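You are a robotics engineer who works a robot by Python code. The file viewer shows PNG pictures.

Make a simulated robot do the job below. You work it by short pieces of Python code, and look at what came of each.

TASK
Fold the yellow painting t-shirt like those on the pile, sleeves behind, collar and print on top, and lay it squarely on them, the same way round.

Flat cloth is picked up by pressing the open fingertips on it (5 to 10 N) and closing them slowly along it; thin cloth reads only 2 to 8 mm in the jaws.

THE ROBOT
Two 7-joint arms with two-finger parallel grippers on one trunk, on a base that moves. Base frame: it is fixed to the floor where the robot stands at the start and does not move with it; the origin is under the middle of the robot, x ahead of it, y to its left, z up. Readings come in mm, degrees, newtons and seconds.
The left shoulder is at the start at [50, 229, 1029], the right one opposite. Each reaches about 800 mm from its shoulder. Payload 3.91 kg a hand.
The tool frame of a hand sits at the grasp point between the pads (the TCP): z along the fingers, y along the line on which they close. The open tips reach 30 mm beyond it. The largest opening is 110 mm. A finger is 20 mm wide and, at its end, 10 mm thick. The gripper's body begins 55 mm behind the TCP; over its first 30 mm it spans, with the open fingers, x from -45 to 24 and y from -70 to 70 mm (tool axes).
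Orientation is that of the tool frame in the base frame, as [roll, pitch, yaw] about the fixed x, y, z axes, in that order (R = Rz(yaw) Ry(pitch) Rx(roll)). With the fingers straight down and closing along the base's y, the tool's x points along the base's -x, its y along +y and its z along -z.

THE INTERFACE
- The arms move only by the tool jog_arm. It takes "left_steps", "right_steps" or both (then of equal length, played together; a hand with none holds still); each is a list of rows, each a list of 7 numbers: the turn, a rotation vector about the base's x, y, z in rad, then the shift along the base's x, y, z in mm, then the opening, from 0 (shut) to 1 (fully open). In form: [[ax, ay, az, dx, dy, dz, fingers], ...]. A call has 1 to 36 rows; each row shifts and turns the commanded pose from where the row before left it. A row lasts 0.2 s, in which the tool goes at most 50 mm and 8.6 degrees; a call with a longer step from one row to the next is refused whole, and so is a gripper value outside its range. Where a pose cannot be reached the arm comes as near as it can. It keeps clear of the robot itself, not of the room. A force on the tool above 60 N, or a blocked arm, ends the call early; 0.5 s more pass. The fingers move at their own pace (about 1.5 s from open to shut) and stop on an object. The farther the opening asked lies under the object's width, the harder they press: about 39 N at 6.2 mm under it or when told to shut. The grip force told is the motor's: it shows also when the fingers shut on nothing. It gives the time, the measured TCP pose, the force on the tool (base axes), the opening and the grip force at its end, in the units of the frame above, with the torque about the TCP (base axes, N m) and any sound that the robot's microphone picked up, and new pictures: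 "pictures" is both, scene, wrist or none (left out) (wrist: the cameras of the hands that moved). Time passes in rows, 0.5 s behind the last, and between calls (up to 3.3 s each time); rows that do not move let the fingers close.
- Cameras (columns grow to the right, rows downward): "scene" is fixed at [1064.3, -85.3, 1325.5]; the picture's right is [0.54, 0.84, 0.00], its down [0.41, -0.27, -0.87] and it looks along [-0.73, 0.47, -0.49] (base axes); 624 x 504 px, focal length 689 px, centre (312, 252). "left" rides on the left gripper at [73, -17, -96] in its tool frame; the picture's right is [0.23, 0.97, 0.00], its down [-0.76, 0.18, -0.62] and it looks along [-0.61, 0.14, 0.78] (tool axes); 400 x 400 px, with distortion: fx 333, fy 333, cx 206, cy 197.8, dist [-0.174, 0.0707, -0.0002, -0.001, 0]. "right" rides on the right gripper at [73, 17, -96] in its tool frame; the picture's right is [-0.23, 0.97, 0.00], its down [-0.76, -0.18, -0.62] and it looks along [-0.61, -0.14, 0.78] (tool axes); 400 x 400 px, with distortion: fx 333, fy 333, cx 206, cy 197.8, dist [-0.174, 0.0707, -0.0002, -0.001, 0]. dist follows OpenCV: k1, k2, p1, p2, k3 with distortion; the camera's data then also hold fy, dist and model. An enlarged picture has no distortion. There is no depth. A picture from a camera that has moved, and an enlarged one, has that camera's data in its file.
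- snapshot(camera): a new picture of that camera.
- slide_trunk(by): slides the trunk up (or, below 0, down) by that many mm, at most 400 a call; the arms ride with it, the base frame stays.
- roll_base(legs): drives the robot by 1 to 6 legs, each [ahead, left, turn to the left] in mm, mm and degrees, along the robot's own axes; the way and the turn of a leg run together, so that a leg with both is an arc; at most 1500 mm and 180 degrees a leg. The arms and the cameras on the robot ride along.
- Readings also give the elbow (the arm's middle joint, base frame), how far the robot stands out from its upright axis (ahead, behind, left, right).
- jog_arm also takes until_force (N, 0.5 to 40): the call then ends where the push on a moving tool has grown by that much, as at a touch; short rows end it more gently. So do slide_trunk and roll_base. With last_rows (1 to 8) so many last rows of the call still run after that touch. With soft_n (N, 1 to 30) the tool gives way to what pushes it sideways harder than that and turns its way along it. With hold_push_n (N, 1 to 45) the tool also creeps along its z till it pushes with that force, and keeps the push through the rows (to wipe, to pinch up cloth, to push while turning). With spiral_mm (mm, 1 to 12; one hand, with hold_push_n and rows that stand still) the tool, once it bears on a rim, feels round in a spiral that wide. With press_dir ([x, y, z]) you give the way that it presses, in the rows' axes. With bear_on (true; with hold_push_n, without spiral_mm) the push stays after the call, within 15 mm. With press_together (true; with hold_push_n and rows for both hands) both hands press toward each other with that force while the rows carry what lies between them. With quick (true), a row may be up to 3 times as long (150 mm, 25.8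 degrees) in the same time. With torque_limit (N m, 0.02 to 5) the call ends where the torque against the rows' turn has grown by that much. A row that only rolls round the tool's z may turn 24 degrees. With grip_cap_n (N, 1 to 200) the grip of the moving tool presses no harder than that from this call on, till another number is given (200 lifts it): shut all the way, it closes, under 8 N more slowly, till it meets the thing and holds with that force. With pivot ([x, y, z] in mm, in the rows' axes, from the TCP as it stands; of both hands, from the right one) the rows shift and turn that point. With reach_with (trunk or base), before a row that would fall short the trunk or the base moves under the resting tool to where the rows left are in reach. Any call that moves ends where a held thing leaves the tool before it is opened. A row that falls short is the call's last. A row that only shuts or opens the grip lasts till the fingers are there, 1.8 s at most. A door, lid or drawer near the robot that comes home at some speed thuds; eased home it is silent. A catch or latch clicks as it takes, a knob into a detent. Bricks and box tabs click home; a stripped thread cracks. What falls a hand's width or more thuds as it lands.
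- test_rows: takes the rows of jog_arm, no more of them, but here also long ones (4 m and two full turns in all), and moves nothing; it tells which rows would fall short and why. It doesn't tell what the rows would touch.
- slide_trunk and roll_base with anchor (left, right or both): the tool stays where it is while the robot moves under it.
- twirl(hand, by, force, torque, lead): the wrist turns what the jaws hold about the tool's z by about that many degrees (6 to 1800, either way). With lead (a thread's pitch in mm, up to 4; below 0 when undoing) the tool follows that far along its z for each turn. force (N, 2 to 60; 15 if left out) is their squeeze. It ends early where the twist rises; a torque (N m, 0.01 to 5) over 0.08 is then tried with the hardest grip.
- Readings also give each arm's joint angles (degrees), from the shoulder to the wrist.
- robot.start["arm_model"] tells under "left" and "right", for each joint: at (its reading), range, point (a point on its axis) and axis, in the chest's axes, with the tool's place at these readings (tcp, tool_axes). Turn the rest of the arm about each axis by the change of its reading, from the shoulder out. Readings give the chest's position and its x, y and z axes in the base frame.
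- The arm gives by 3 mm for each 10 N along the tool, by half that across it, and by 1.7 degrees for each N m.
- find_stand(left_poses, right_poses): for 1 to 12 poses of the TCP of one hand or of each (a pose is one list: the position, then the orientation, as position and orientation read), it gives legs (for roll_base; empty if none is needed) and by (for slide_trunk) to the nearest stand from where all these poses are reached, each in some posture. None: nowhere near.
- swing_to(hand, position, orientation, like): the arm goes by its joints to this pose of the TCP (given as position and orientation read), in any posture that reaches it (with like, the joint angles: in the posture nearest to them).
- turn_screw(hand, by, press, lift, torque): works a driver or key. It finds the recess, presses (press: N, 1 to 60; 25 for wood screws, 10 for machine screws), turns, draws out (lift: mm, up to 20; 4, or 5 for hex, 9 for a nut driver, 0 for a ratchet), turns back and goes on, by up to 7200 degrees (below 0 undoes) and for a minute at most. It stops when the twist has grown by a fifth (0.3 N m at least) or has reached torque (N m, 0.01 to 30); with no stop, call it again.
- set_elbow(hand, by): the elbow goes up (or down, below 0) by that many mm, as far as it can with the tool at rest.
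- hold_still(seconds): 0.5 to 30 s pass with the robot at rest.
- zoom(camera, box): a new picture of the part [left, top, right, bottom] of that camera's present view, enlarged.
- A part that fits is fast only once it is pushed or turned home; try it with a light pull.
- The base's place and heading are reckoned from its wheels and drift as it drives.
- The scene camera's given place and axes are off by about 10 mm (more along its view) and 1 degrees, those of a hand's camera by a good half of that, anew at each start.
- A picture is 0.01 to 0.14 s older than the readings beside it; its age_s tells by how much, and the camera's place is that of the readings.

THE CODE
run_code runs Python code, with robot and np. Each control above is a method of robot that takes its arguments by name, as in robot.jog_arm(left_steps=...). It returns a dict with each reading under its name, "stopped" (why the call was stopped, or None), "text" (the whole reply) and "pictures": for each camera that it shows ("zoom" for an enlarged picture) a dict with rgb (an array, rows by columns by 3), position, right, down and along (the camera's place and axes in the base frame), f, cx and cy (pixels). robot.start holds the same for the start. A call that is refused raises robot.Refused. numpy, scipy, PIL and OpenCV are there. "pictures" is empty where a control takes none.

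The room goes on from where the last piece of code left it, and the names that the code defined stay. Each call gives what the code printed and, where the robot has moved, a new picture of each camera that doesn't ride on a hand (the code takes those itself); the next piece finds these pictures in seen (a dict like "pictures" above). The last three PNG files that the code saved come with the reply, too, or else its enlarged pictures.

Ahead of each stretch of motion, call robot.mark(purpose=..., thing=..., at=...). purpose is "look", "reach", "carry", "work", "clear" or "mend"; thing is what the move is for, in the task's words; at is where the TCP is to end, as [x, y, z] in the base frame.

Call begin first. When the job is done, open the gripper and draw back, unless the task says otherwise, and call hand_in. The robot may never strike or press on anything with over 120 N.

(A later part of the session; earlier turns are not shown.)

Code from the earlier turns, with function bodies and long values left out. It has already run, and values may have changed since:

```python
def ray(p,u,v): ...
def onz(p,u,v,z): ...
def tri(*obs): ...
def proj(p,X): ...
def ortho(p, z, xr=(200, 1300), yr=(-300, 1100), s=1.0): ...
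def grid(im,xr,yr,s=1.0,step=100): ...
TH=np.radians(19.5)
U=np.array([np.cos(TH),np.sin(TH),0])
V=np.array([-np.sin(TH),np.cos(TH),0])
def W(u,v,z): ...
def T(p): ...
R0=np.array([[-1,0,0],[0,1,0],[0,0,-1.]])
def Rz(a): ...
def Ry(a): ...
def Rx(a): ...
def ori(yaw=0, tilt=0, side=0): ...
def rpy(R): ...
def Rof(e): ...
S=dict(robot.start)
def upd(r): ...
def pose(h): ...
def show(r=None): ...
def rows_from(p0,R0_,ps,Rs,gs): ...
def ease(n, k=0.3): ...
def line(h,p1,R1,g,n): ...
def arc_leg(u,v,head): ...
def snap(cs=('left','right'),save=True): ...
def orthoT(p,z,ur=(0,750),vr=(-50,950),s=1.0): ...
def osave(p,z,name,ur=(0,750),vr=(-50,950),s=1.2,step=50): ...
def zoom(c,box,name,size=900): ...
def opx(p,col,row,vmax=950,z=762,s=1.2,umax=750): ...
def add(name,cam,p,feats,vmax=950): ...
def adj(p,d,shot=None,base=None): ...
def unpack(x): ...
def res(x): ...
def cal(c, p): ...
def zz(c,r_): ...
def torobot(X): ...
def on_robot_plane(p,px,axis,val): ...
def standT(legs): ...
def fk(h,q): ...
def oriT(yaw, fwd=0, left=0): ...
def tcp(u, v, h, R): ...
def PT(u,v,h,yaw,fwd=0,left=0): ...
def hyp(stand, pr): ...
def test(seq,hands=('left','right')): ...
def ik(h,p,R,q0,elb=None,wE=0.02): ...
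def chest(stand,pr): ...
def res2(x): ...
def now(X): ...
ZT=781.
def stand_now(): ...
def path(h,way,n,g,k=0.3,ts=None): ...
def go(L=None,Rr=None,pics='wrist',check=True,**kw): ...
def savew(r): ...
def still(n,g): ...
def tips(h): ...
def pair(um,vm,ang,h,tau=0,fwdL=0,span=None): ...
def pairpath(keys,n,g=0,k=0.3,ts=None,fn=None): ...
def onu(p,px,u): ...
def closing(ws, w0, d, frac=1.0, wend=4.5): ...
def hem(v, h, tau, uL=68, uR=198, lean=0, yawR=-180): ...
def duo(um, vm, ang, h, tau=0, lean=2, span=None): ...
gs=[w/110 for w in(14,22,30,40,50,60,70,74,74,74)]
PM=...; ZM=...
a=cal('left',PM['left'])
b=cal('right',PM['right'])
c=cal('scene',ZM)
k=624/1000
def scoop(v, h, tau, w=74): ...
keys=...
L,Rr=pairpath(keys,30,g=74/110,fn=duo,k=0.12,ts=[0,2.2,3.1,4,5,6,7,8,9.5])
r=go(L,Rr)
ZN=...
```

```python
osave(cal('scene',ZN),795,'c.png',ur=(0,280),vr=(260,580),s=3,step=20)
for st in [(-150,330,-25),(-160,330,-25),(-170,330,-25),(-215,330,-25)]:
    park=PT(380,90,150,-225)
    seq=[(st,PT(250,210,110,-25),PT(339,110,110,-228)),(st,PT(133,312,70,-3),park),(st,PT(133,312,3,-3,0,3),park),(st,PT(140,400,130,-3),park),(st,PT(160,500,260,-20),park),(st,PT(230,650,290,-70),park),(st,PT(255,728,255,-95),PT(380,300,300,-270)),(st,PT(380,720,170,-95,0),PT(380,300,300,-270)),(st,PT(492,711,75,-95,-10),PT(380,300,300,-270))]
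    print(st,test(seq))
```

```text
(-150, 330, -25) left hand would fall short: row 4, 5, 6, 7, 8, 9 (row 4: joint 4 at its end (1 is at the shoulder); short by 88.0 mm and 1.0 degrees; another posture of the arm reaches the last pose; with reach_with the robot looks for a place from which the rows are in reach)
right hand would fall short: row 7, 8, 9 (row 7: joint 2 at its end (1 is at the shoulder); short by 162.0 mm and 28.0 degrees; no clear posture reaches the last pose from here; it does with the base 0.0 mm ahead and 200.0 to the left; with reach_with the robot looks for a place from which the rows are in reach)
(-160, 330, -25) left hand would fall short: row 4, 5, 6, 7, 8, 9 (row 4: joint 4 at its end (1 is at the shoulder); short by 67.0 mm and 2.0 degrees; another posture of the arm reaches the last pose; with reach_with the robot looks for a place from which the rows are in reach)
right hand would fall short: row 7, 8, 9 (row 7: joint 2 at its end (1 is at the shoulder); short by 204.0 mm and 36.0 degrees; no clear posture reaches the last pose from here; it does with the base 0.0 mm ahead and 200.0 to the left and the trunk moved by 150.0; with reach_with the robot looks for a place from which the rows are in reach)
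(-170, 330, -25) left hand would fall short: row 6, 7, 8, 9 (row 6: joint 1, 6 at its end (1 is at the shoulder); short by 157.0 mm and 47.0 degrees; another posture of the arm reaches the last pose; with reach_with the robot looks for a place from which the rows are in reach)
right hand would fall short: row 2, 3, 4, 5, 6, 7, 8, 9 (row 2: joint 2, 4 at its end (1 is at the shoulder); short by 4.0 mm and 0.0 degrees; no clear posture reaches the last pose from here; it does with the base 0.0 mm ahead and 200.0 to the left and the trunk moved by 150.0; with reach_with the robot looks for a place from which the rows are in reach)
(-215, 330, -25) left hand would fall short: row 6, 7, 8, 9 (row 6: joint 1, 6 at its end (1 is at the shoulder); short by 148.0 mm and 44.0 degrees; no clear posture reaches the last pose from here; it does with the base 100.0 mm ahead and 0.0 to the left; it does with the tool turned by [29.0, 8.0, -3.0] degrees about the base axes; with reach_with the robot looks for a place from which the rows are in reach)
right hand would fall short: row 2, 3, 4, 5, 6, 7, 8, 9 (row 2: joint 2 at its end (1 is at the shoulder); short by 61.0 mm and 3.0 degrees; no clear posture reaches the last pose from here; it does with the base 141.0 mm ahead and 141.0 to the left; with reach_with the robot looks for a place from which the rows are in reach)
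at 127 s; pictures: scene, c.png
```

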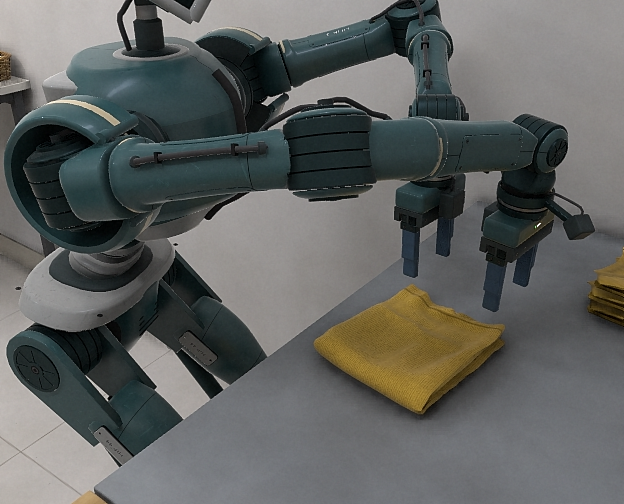

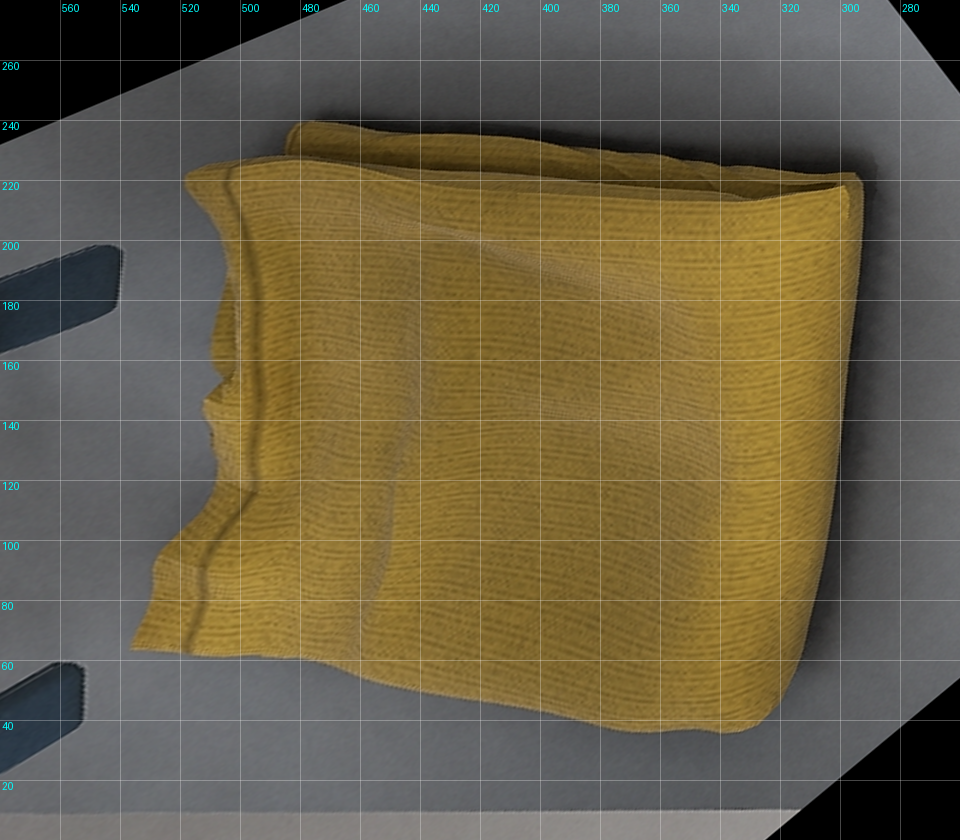

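```python
S1=(-262,318,-25);S2=(-152,318,-25)
def LP(u,v,h,yaw,tau=0):
    # left hand; tau>0: fingers lean to the hand's local left (+v at yaw 0; away from me at yaw -90)
    R=Rz(np.degrees(TH)+yaw)@Rx(tau)@R0;return tcp(u,v,h,R),R
park=PT(230,60,140,-228);park2=PT(340,60,140,-228)
for tau in[0,15]:
    seq=[(S1,LP(140,200,110,-25),PT(228,100,110,-228)),(S1,LP(133,312,70,-3),park),(S1,LP(133,312,3,-3,3),park),(S1,LP(145,400,125,-3),park),(S1,LP(175,500,230,-3),park),(S1,LP(195,600,245,-10),park),(S1,LP(200,690,240,-55,tau/2),park),(S1,LP(200,735,222,-95,tau),park),(S2,LP(310,728,222,-95,tau),park2),(S2,LP(400,720,150,-95,0),park2),(S2,LP(492,711,75,-95,-8),park2),(S2,LP(470,700,250,-95,20),park2)]
    print(tau,test(seq))
q=np.array(S['left_joint angles'])
for s in seq:
    p,R=chest(s[0],s[1]);q,e=ik('left',p,R,q,np.array([100,700,250.]));el=fk('left',q)[2][3]
    print(q.round(),round(e,1),T(Rz(s[0][2]+19.5)@el+W(s[0][0],s[0][1],1029)).round())
```

```text
0 left hand would fall short: row 6, 7, 8, 9, 10, 11 (row 6: joint 1, 6 at its end (1 is at the shoulder); short by 59.0 mm and 4.0 degrees; another posture of the arm reaches the last pose; with reach_with the robot looks for a place from which the rows are in reach)
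15 left hand would fall short: row 6, 7, 8, 9, 10, 11 (row 6: joint 1, 6 at its end (1 is at the shoulder); short by 59.0 mm and 4.0 degrees; another posture of the arm reaches the last pose; with reach_with the robot looks for a place from which the rows are in reach)
[ 124.   22. -116.  104.  119.  -73.   70.] 0.2 [ 147.  491. 1188.]
[ 129.   41. -126.  124.  110.  -69.   92.] 0.2 [ 140.  595. 1174.]
[ 117.   38. -126.  123.   99.  -66.   98.] 0.2 [ 165.  569. 1135.]
[ 152.   56. -140.  129.  118.  -77.   77.] 0.1 [  77.  687. 1184.]
[ 168.   71. -138.  116.  121. -106.   61.] 0.0 [  37.  750. 1137.]
[ 168.   77. -139.  104.  111. -113.   40.] 49.0 [  35.  762. 1106.]
[ 168.   82. -140.   94.   94. -113.  -22.] 100.3 [  33.  769. 1082.]
[ 57. 128. -42. 106. 113. -88. -81.] 0.1 [-143.  794. 1140.]
[ 57. 127. -42. 107. 112. -89. -79.] 0.1 [ -30.  795. 1137.]
[  8. 121. -22.  84. 122. -82. -86.] 0.0 [ 103.  750. 1182.]
[-51. 120.  22.  49. 125. -87. -96.] 0.1 [ 226.  687. 1117.]
[  8. 118.  -3.  78. 113. -81. -82.] 0.0 [ 105.  755. 1173.]
at 127 s; pictures: scene
```

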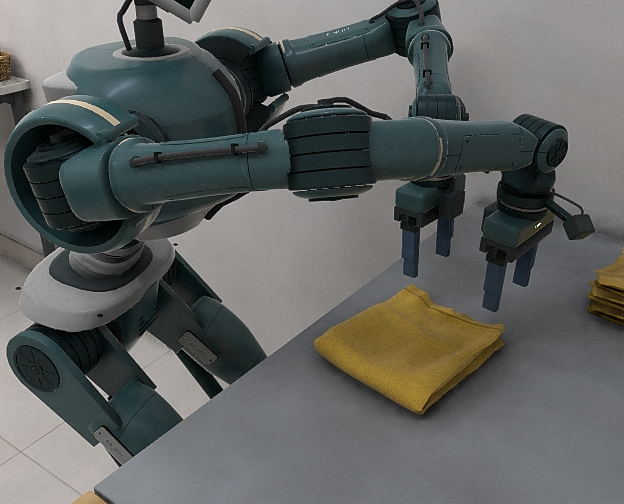

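```python
def trial(hd,vb,ub,dz,tau=0,verbose=False,back=110):
    S0=(ub-back,vb,hd,0);S1=(ub-back,vb,hd,dz);S2=(ub,vb,hd,dz)
    def pk(s): 
        M=Rz(s[2]+19.5);return (W(s[0],s[1],950+s[3])+M@np.array([480,-250,0]),Rz(s[2]+19.5-203)@R0)
    seq=[(S0,LP(133,312,70,-3)),(S0,LP(133,312,3,-3,3)),(S0,LP(145,380,80,-3)),(S1,LP(145,380,80+dz,-3)),(S1,LP(175,500,235,-3)),(S1,LP(195,600,245,-10)),(S1,LP(200,690,240,-55,tau/2)),(S1,LP(200,735,222,-95,tau)),(S2,LP(310,728,222,-95,tau)),(S2,LP(400,720,150,-95,0)),(S2,LP(492,711,75,-95,-5)),(S2,LP(470,700,250,-95,20))]
    seq=[(s,l,pk(s)) for s,l in seq]
    t=test(seq);q=np.array(S['left_joint angles']);els=[]
    for s in seq:
        p,R=chest(s[0],s[1]);q,e=ik('left',p,R,q,np.array([100,700,150.]));el=fk('left',q)[2][3]
        els.append(T(Rz(s[0][2]+19.5)@el+W(s[0][0],s[0][1],1029))[1])
        if verbose: print(q.round(),round(e,1),round(els[-1]))
    print((hd,vb,ub,dz,tau),'elbow v',round(max(els)),t[:150])
for a in [(-10,330,-130,0),(-10,330,-130,150),(-15,320,-135,150),(-20,320,-145,150),(-25,318,-152,150),(-15,320,-135,200),(0,320,-115,150),(-15,320,-135,100)]:
    trial(*a)
```

```text
(-10, 330, -130, 0, 0) elbow v 832 every row is in reach
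(-10, 330, -130, 150, 0) elbow v 848 every row is in reach
(-15, 320, -135, 150, 0) elbow v 816 every row is in reach
(-20, 320, -145, 150, 0) elbow v 807 every row is in reach
(-25, 318, -152, 150, 0) elbow v 792 every row is in reach
(-15, 320, -135, 200, 0) elbow v 813 every row is in reach
(0, 320, -115, 150, 0) elbow v 832 every row is in reach
(-15, 320, -135, 100, 0) elbow v 820 every row is in reach
at 127 s; pictures: scene
```

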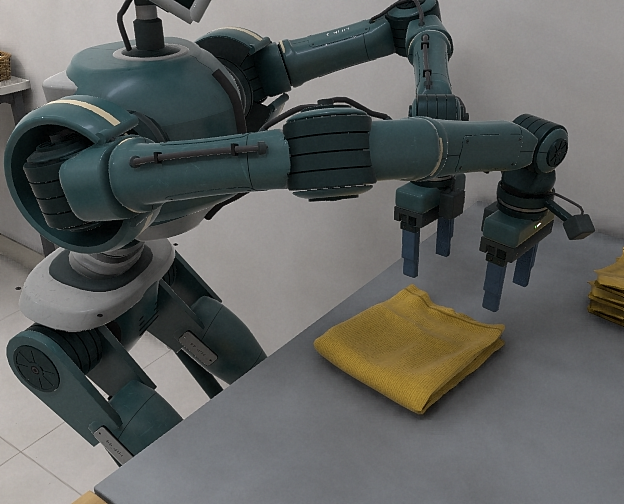

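```python
S1=(-240,310,-12);S2=(-125,310,-12)
trial(-12,310,-125,0,back=115)
stn=stand_now()
Lt=hyp(S1,LP(135,290,110,-3));Rt=hyp(S1,PT(205,75,270,-275,0,25))
L=path('left',[(pose('left')[0]+[0,0,45],pose('left')[1]),Lt],20,42/110)
Rr=path('right',[(pose('right')[0]+np.array([0,0,60])+15*U-15*V,pose('right')[1]),Rt],20,1)
robot.mark(purpose='reach',thing='folded yellow painting t-shirt',at=list(LP(133,312,3,-3)[0]))
r=go(L,Rr,pics=None)
if r:
    leg=arc_leg(S1[0],S1[1],19.5+S1[2]);print(leg)
    r=upd(robot.roll_base(legs=[leg]));show(r);print(tips('left'),tips('right'))
    PO=snap()
    osave(cal('left',PO['left']),795,'a.png',ur=(20,280),vr=(220,540),s=3,step=10)
```

```text
(-12, 310, -125, 0, 0) elbow v 812 left hand would fall short: row 8, 9 (row 8: joint 1, 6 at its end (1 is at the shoulder); short by 20.0 mm and 16.0 degrees; another posture of the a
stopped: None t 131.1
left T [ 31.  533.1 921. ] rpy [ 180.     0.2 -130.7] F [0.0, 0.1, -0.2] w 42.3 g 0.0 elbowT [-130.6  781.6 1161.9] q [117.9, 26.2, -105.2, 113.0, 112.2, -78.8, 90.5]
right T [ 213.2  379.9 1077.6] rpy [177.2  24.9 -43.3] F [-0.1, 0.8, 0.8] w 109.5 g 0.1 elbowT [  94.8   70.5 1178. ] q [125.0, 36.1, -105.7, 76.4, -41.7, 90.5, 124.4]
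base [122.8, 230.8, 40.2] [-295.2  347.3    0. ] chest [123.6, 231.4, 1032.4] out [560.0, 300.0, 410.0, 470.0]
["left joints allow a turn about the tool's z of: [270.0, -120.0]", "right joints allow a turn about the tool's z of: [60.0, -310.0]"]
[52.94448586022187, -41.910122422993815, -32.7]
stopped: None t 133.1
left T [134.7 283.3 920.8] rpy [-180.     0.2 -164.5] F [0.0, 0.1, -0.2] w 42.3 g 0.1 elbowT [ 138.3  579.  1162.2] q [117.8, 26.2, -105.2, 113.0, 112.2, -78.9, 90.4]
right T [ 200.8   54.8 1078.1] rpy [177.2  24.9 -77. ] F [0.5, 0.7, 0.6] w 109.5 g 0.0 elbowT [ -68.6 -137.  1177.9] q [125.0, 36.1, -105.7, 76.3, -41.7, 90.6, 124.3]
base [190.9, 213.8, 5.8] [-236.7  308.5    0. ] chest [188.0, 213.8, 1032.5] out [560.0, 300.0, 410.0, 470.0]
[134.8 283.3 109.8] [200.8  67.5 269.9]
at 133 s; pictures: scene, left.png, right.png, a.png
```

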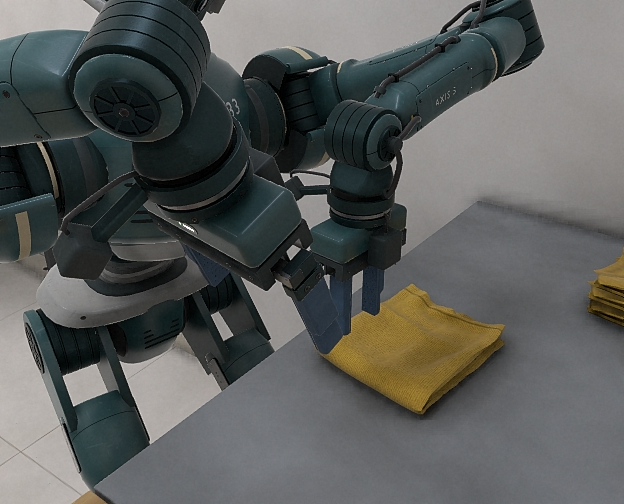

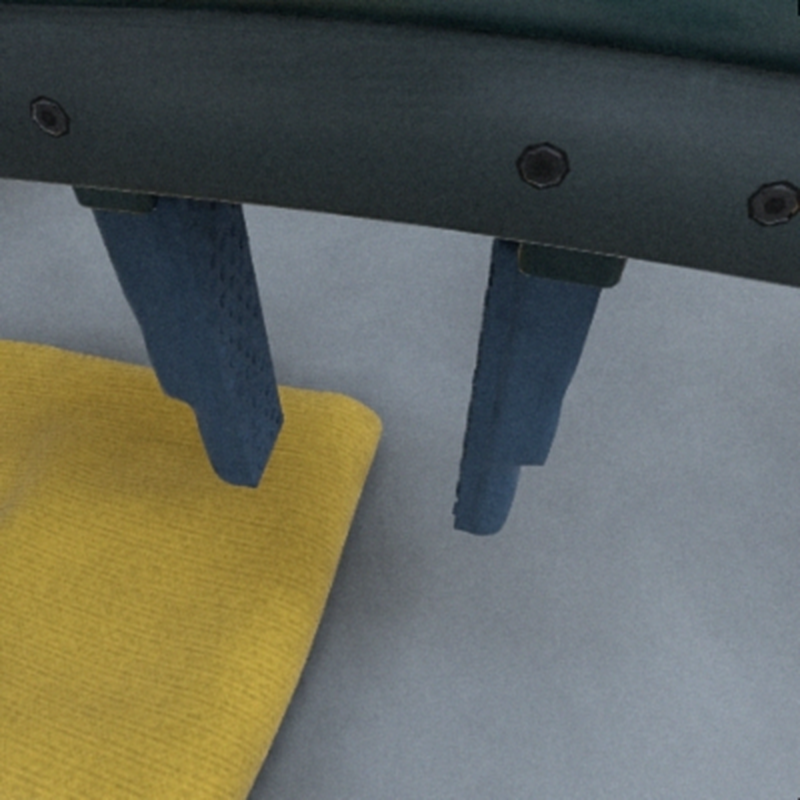

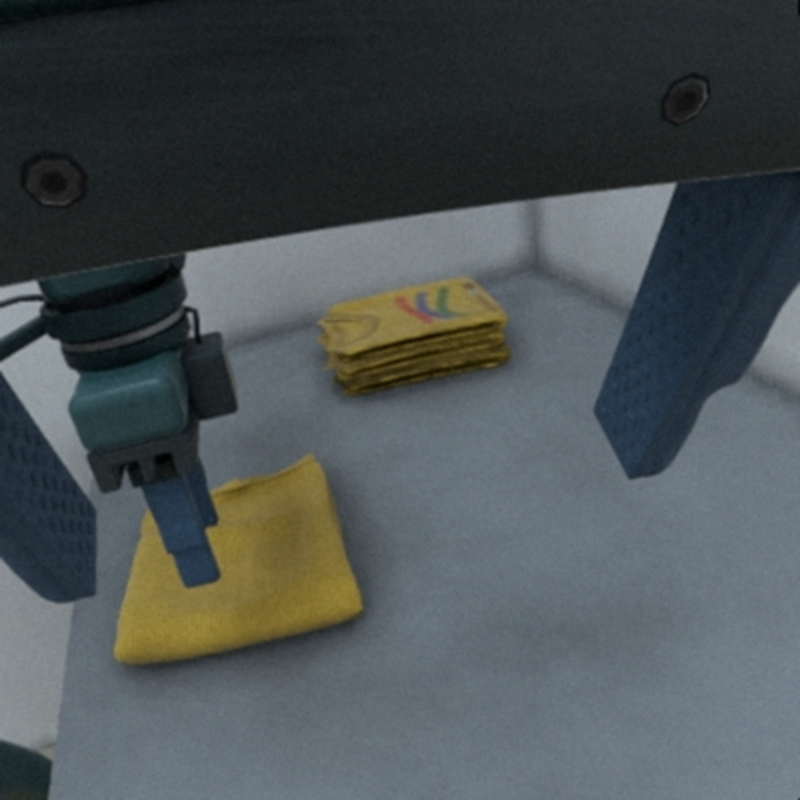

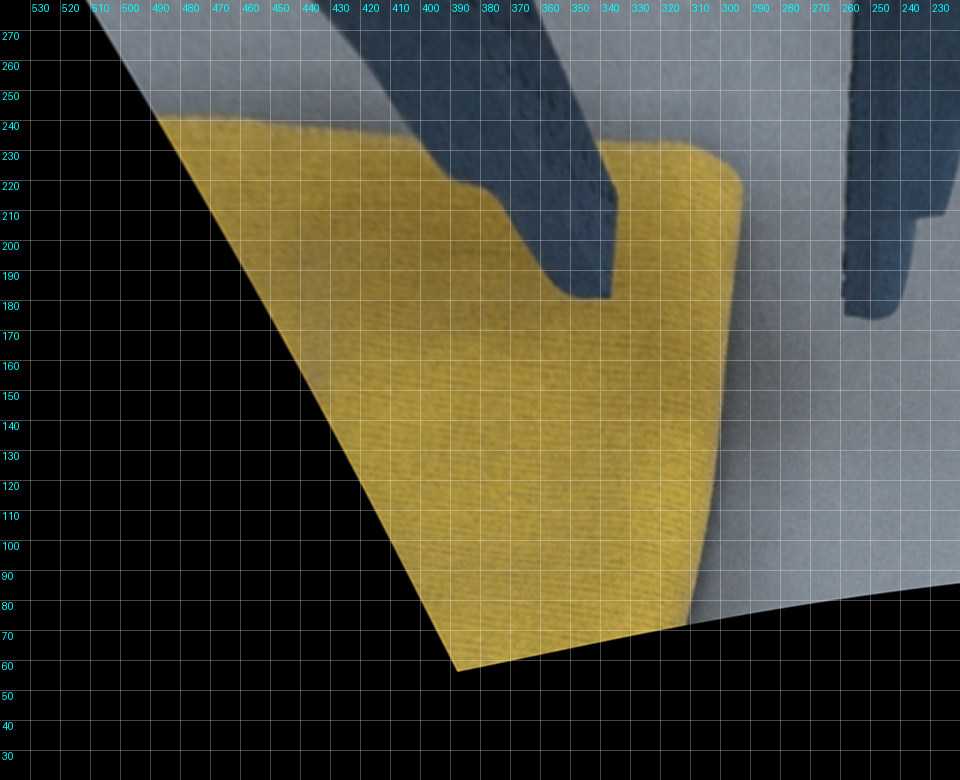

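```python
ZQ=zoom('right',[135,180,250,280],'z0.png',1000)
ZR=zoom('right',[210,55,350,185],'z1.png',1000)
osave(cal('right',ZQ),835,'a.png',ur=(240,560),vr=(580,900),s=3,step=20)
```

```text
at 133 s; pictures: z0.png, z1.png, a.png
```

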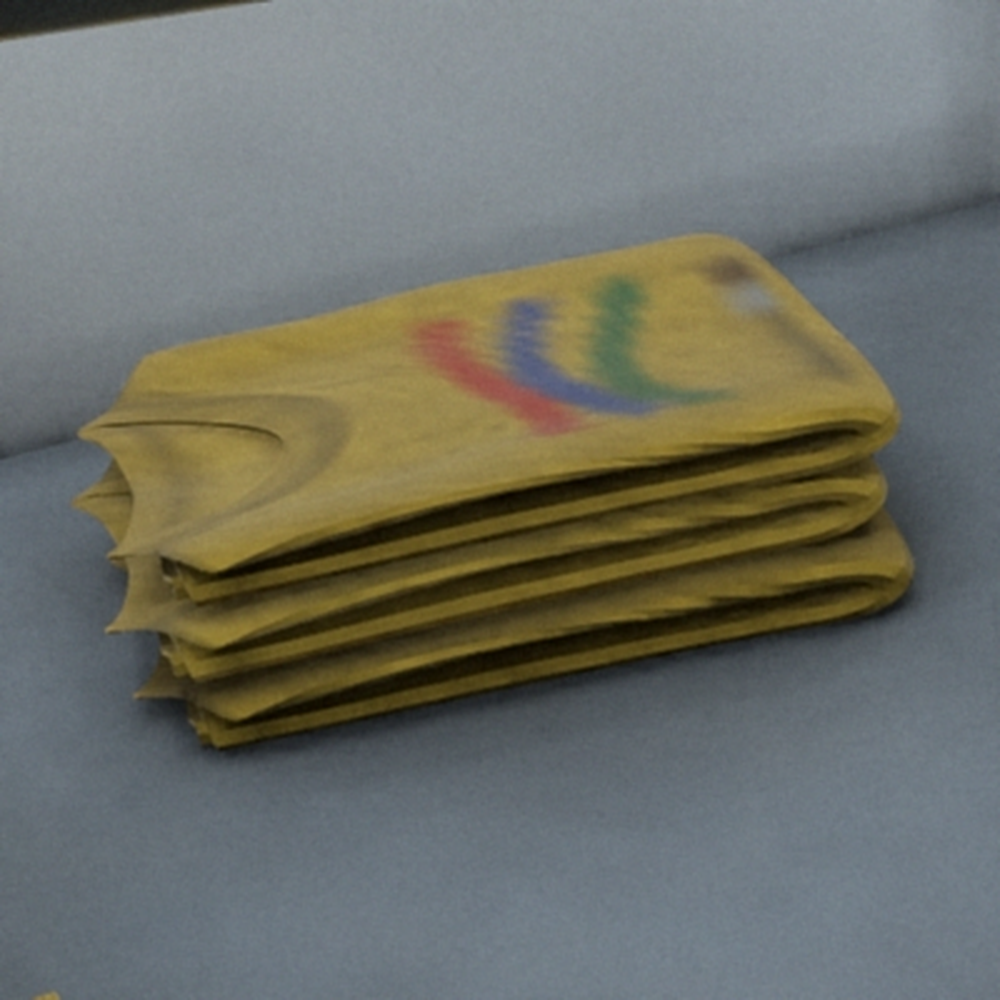

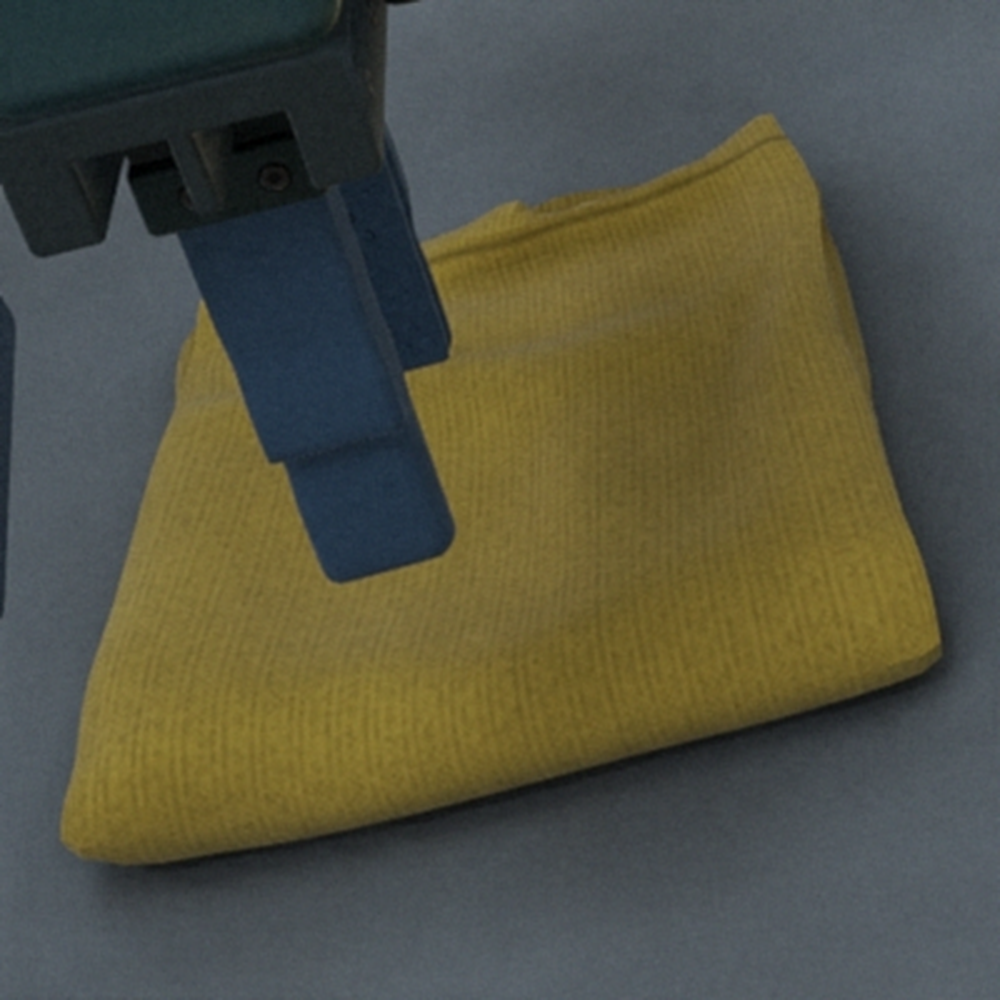

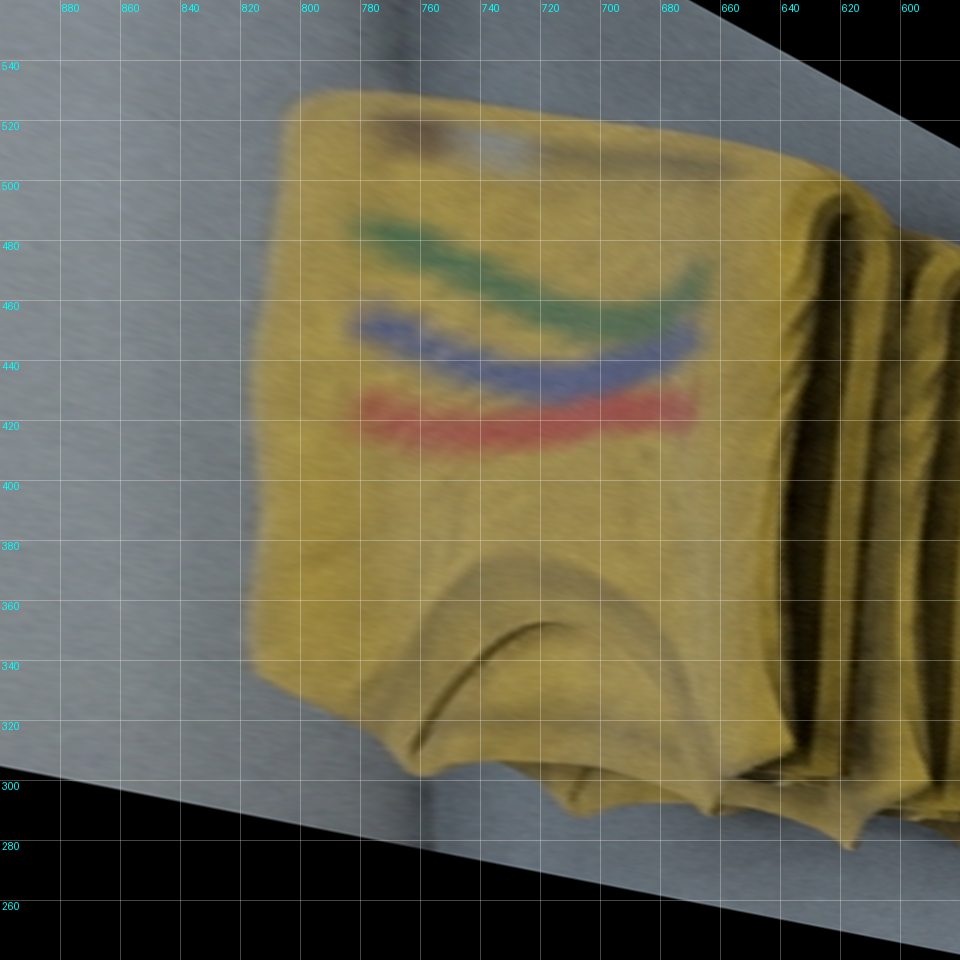

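```python
def zz(p,c,r_,size=1000):
    n=p['rgb'].shape[0];k=n/size;return (n-0.5-c*k,n-0.5-r_*k)
b=cal('right',ZR)
for nm,px in [('near',(62,835)),('far',(941,648)),('mid low',(500,788))]:
    print(nm,[T(onz(b,*zz(ZR,*px),ZT+h))[:2] for h in(5,12,20)])
p,R=pose('left');print('finger check',proj(b,[p+R@np.array([x,-31,30]) for x in(10,-10)]),zz(ZR,330,585),zz(ZR,460,552))
```

```text
near [array([ 42.5, 335.6]), array([ 45.3, 327.9]), array([ 48.6, 319.2])]
far [array([224. , 304.6]), array([223.1, 297.5]), array([222.1, 289.5])]
mid low [array([130.6, 307.9]), array([131.6, 300.8]), array([132.8, 292.7])]
finger check [[271.  158.9]
 [220.8 172.8]] (267.5, 165.5) (215.5, 178.7)
at 133 s; pictures: none, as the robot has not moved
```

```python
g=38/110
L=path('left',[LP(134.5,304,55,-4,3),LP(134.5,306,14,-4,3.5)],9,g)
robot.mark(purpose='reach',thing='folded yellow painting t-shirt',at=list(LP(134.5,306,3,-4)[0]))
r=go(L,None,pics=None)
if r:
    robot.mark(purpose='work',thing='folded yellow painting t-shirt',at=list(LP(134.5,318,3,-4)[0]))
    r=go(still(9,g),None,check=False,hold_push_n=7,press_dir=[0,0,-1]);savew(r);print(tips('left'))
    _=zoom('right',[210,55,350,185],'z1.png',900);_=zoom('scene',[300,290,480,430],'z0.png',900)
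```

```text
stopped: None t 135.4
left T [134.2 303.8 825. ] rpy [ 176.5    0.2 -164.6] F [-0.1, 0.1, 0.1] w 38.1 g 0.1 elbowT [ 155.   572.2 1122. ] q [109.8, 25.5, -114.6, 116.6, 99.8, -71.9, 94.4]
right T [ 200.9   54.1 1077.9] rpy [177.2  24.9 -77. ] F [0.4, 0.9, 0.4] w 109.5 g 0.1 elbowT [ -68.9 -137.8 1177.9] q [125.0, 36.1, -105.7, 76.3, -41.7, 90.6, 124.3]
base [191.1, 213.7, 5.7] [-236.5  308.3    0. ] chest [188.3, 213.5, 1032.6] out [560.0, 300.0, 410.0, 470.0]
["left joints allow a turn about the tool's z of: [260.0, -80.0]"]
stopped: None t 137.4
left T [134.2 303.  814.4] rpy [ 176.2    0.1 -164.6] F [-0.6, 0.7, 5.7] w 38.5 g 0.4 elbowT [ 157.   569.2 1116. ] q [108.4, 24.9, -115.3, 116.0, 98.5, -71.3, 94.7]
right T [ 200.6   54.2 1078. ] rpy [177.3  24.9 -77. ] F [0.3, 0.7, 0.6] w 109.5 g 0.0 elbowT [ -68.9 -137.8 1177.9] q [125.0, 36.1, -105.7, 76.3, -41.7, 90.6, 124.3]
base [191.1, 213.7, 5.7] [-236.5  308.3    0. ] chest [188.0, 213.4, 1032.6] out [560.0, 300.0, 410.0, 470.0]
["left joints allow a turn about the tool's z of: [260.0, -80.0]"]
[134.4 304.9   3.5]
at 137 s; pictures: scene, left.png, z1.png, z0.png
```

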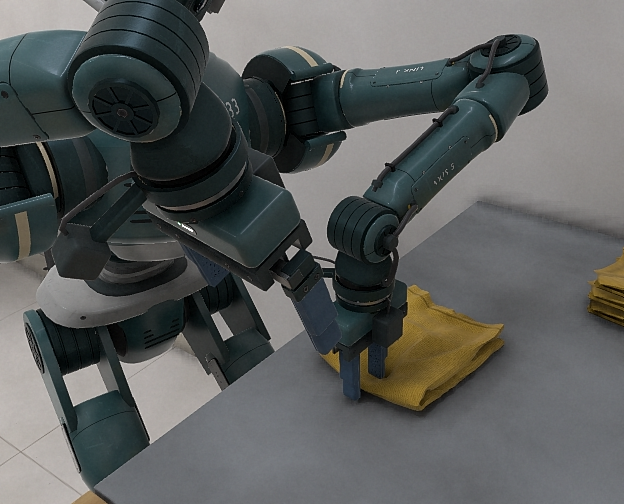

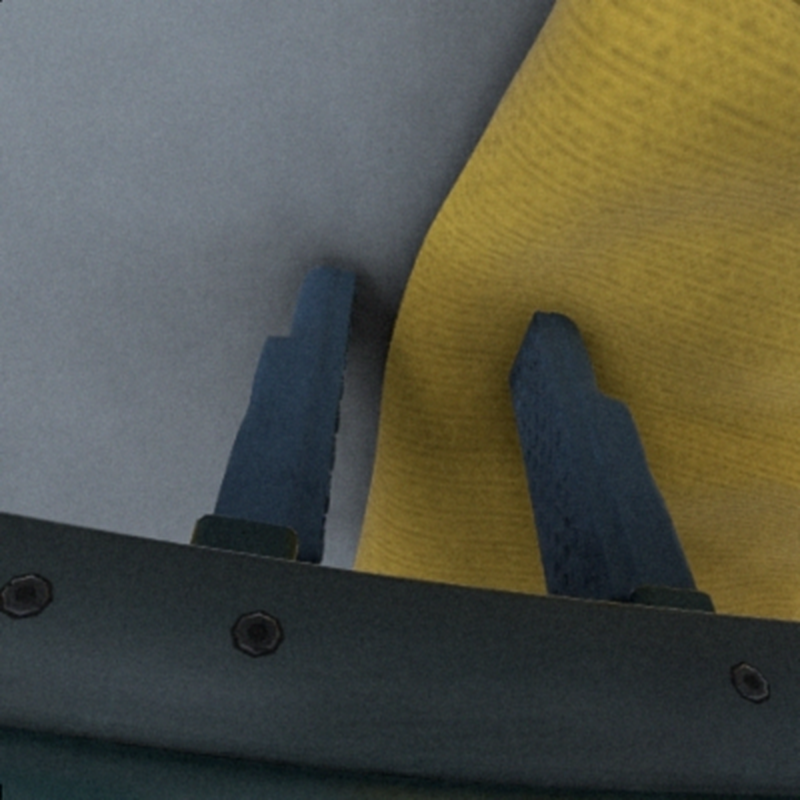

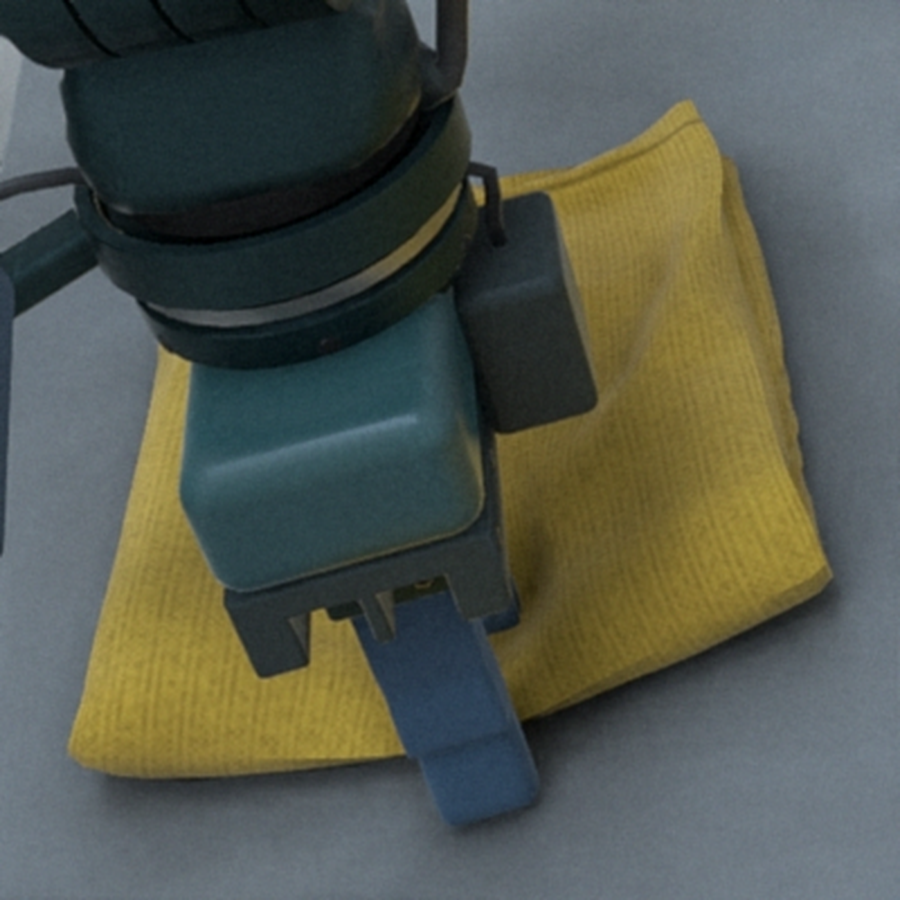

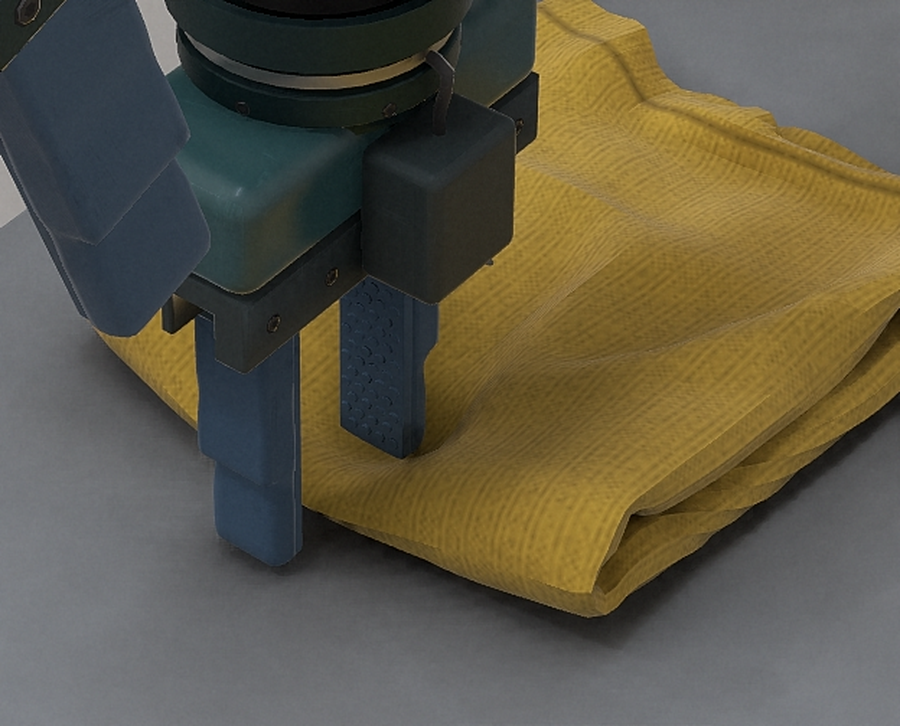

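```python
d=Rz(-4)@V
L=closing([38,34,30,26.5,23,19.5,16,12.5,7,0,0,0],38,d,wend=6)
r=go(L,None,check=False,hold_push_n=7,press_dir=[0,0,-1]);savew(r);print(tips('left'))
_=zoom('right',[210,55,350,185],'z1.png',900);_=zoom('scene',[300,290,480,430],'z0.png',900)
```

```text
stopped: None t 144.8
left T [135.  317.8 814.4] rpy [ 176.5    0.1 -164.5] F [0.6, -1.6, 6.9] w 5.6 g 7.8 elbowT [ 154.3  585.2 1115.1] q [108.8, 27.9, -115.9, 118.2, 97.6, -71.2, 94.1]
right T [ 200.5   54.  1078.1] rpy [177.3  24.9 -77. ] F [0.3, 0.7, 0.5] w 109.5 g 0.1 elbowT [ -68.9 -137.8 1177.9] q [125.0, 36.1, -105.7, 76.3, -41.7, 90.6, 124.3]
base [191.1, 213.7, 5.7] [-236.5  308.3    0. ] chest [188.0, 213.3, 1032.6] out [560.0, 300.0, 420.0, 470.0]
["left joints allow a turn about the tool's z of: [260.0, -80.0]"]
[135.2 319.6   3.5]
at 145 s; pictures: scene, left.png, z1.png, z0.png
```

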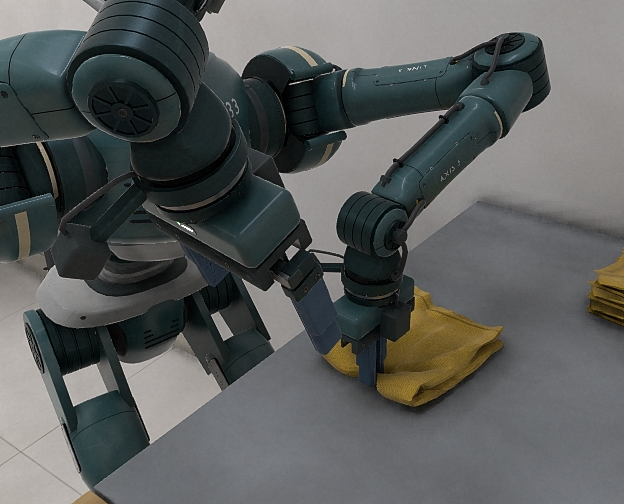

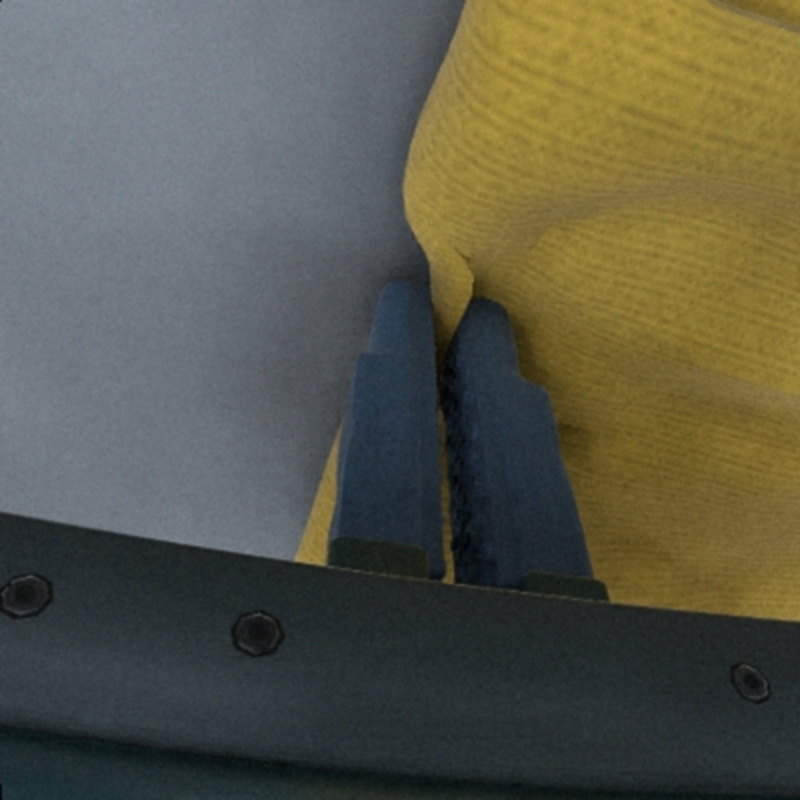

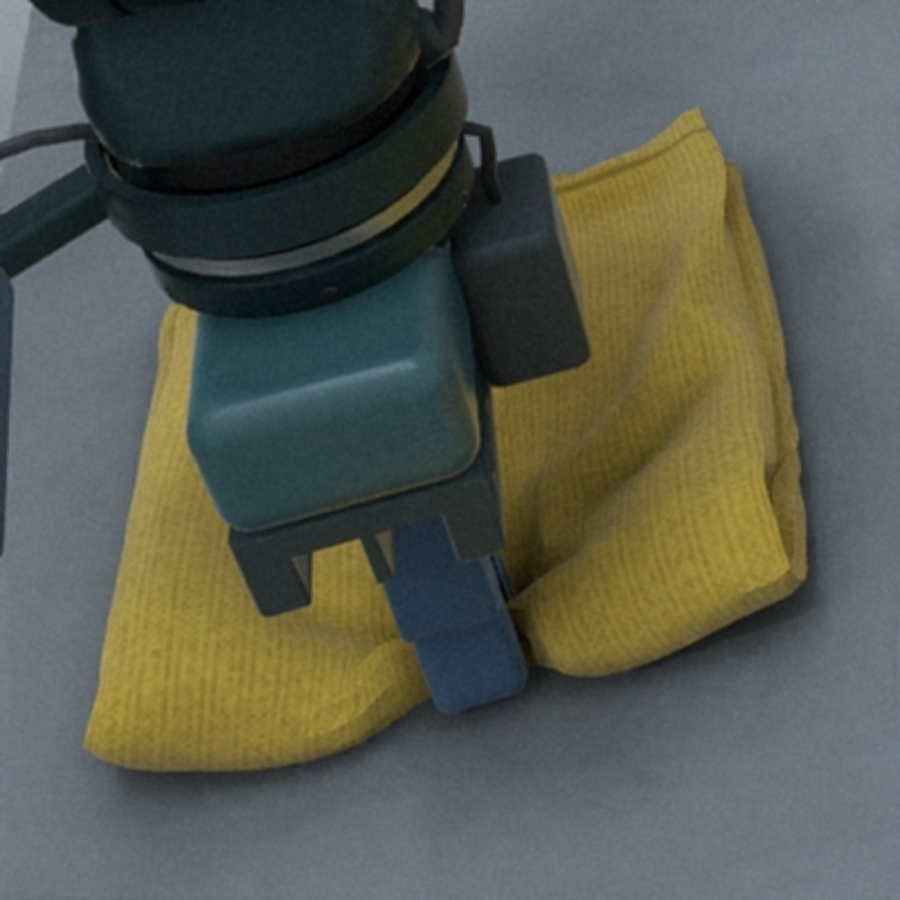

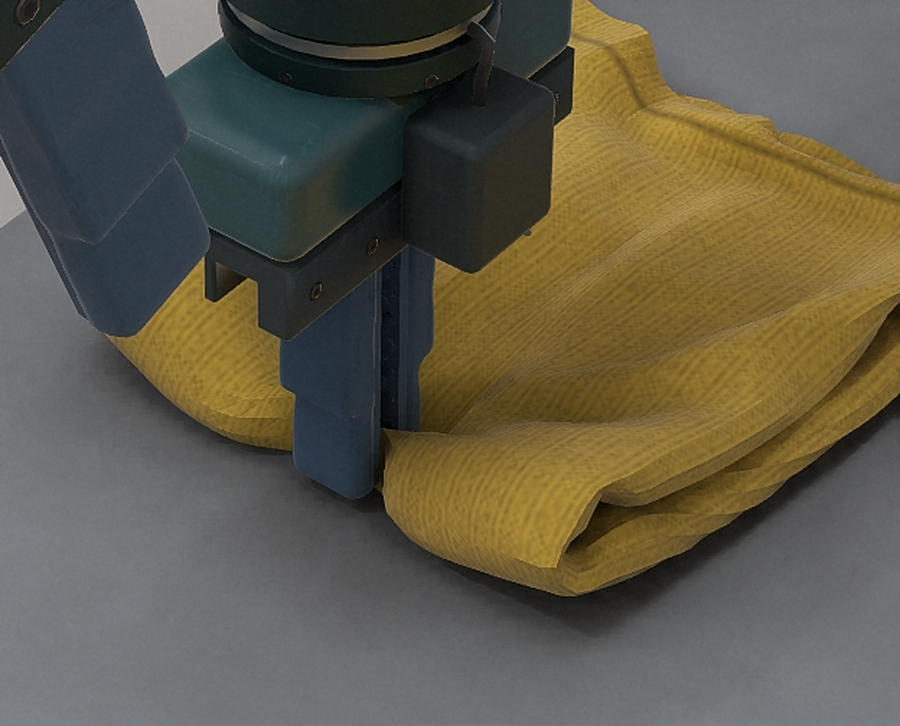

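```python
L=path('left',[LP(138,340,50,-4,3),LP(143,395,125,-4,0)],14,0)
robot.mark(purpose='carry',thing='folded yellow painting t-shirt',at=list(LP(492,711,75,-95,-5)[0]))
r=go(L,None)
if r:
    savew(r);print(tips('left'))
    _=zoom('right',[190,70,350,230],'z1.png',900);_=zoom('scene',[300,200,540,420],'z0.png',900)
```

```text
stopped: None t 148.1
left T [142.7 396.8 933.4] rpy [ 179.9    0.1 -164.4] F [0.0, 0.1, -0.5] w 4.9 g 4.2 elbowT [  94.6  692.2 1146.1] q [122.9, 48.6, -108.2, 124.4, 111.5, -84.4, 80.4]
right T [ 200.8   54.2 1078. ] rpy [177.2  24.9 -77. ] F [0.3, 0.7, 0.5] w 109.5 g 0.0 elbowT [ -68.9 -137.8 1177.9] q [125.1, 36.1, -105.7, 76.2, -41.7, 90.6, 124.3]
base [191.1, 213.7, 5.7] [-236.5  308.3    0. ] chest [188.2, 213.5, 1032.2] out [560.0, 300.0, 520.0, 470.0]
["left joints allow a turn about the tool's z of: [250.0, -110.0]"]
[142.8 396.9 122.4]
at 148 s; pictures: scene, left.png, z1.png, z0.png
```

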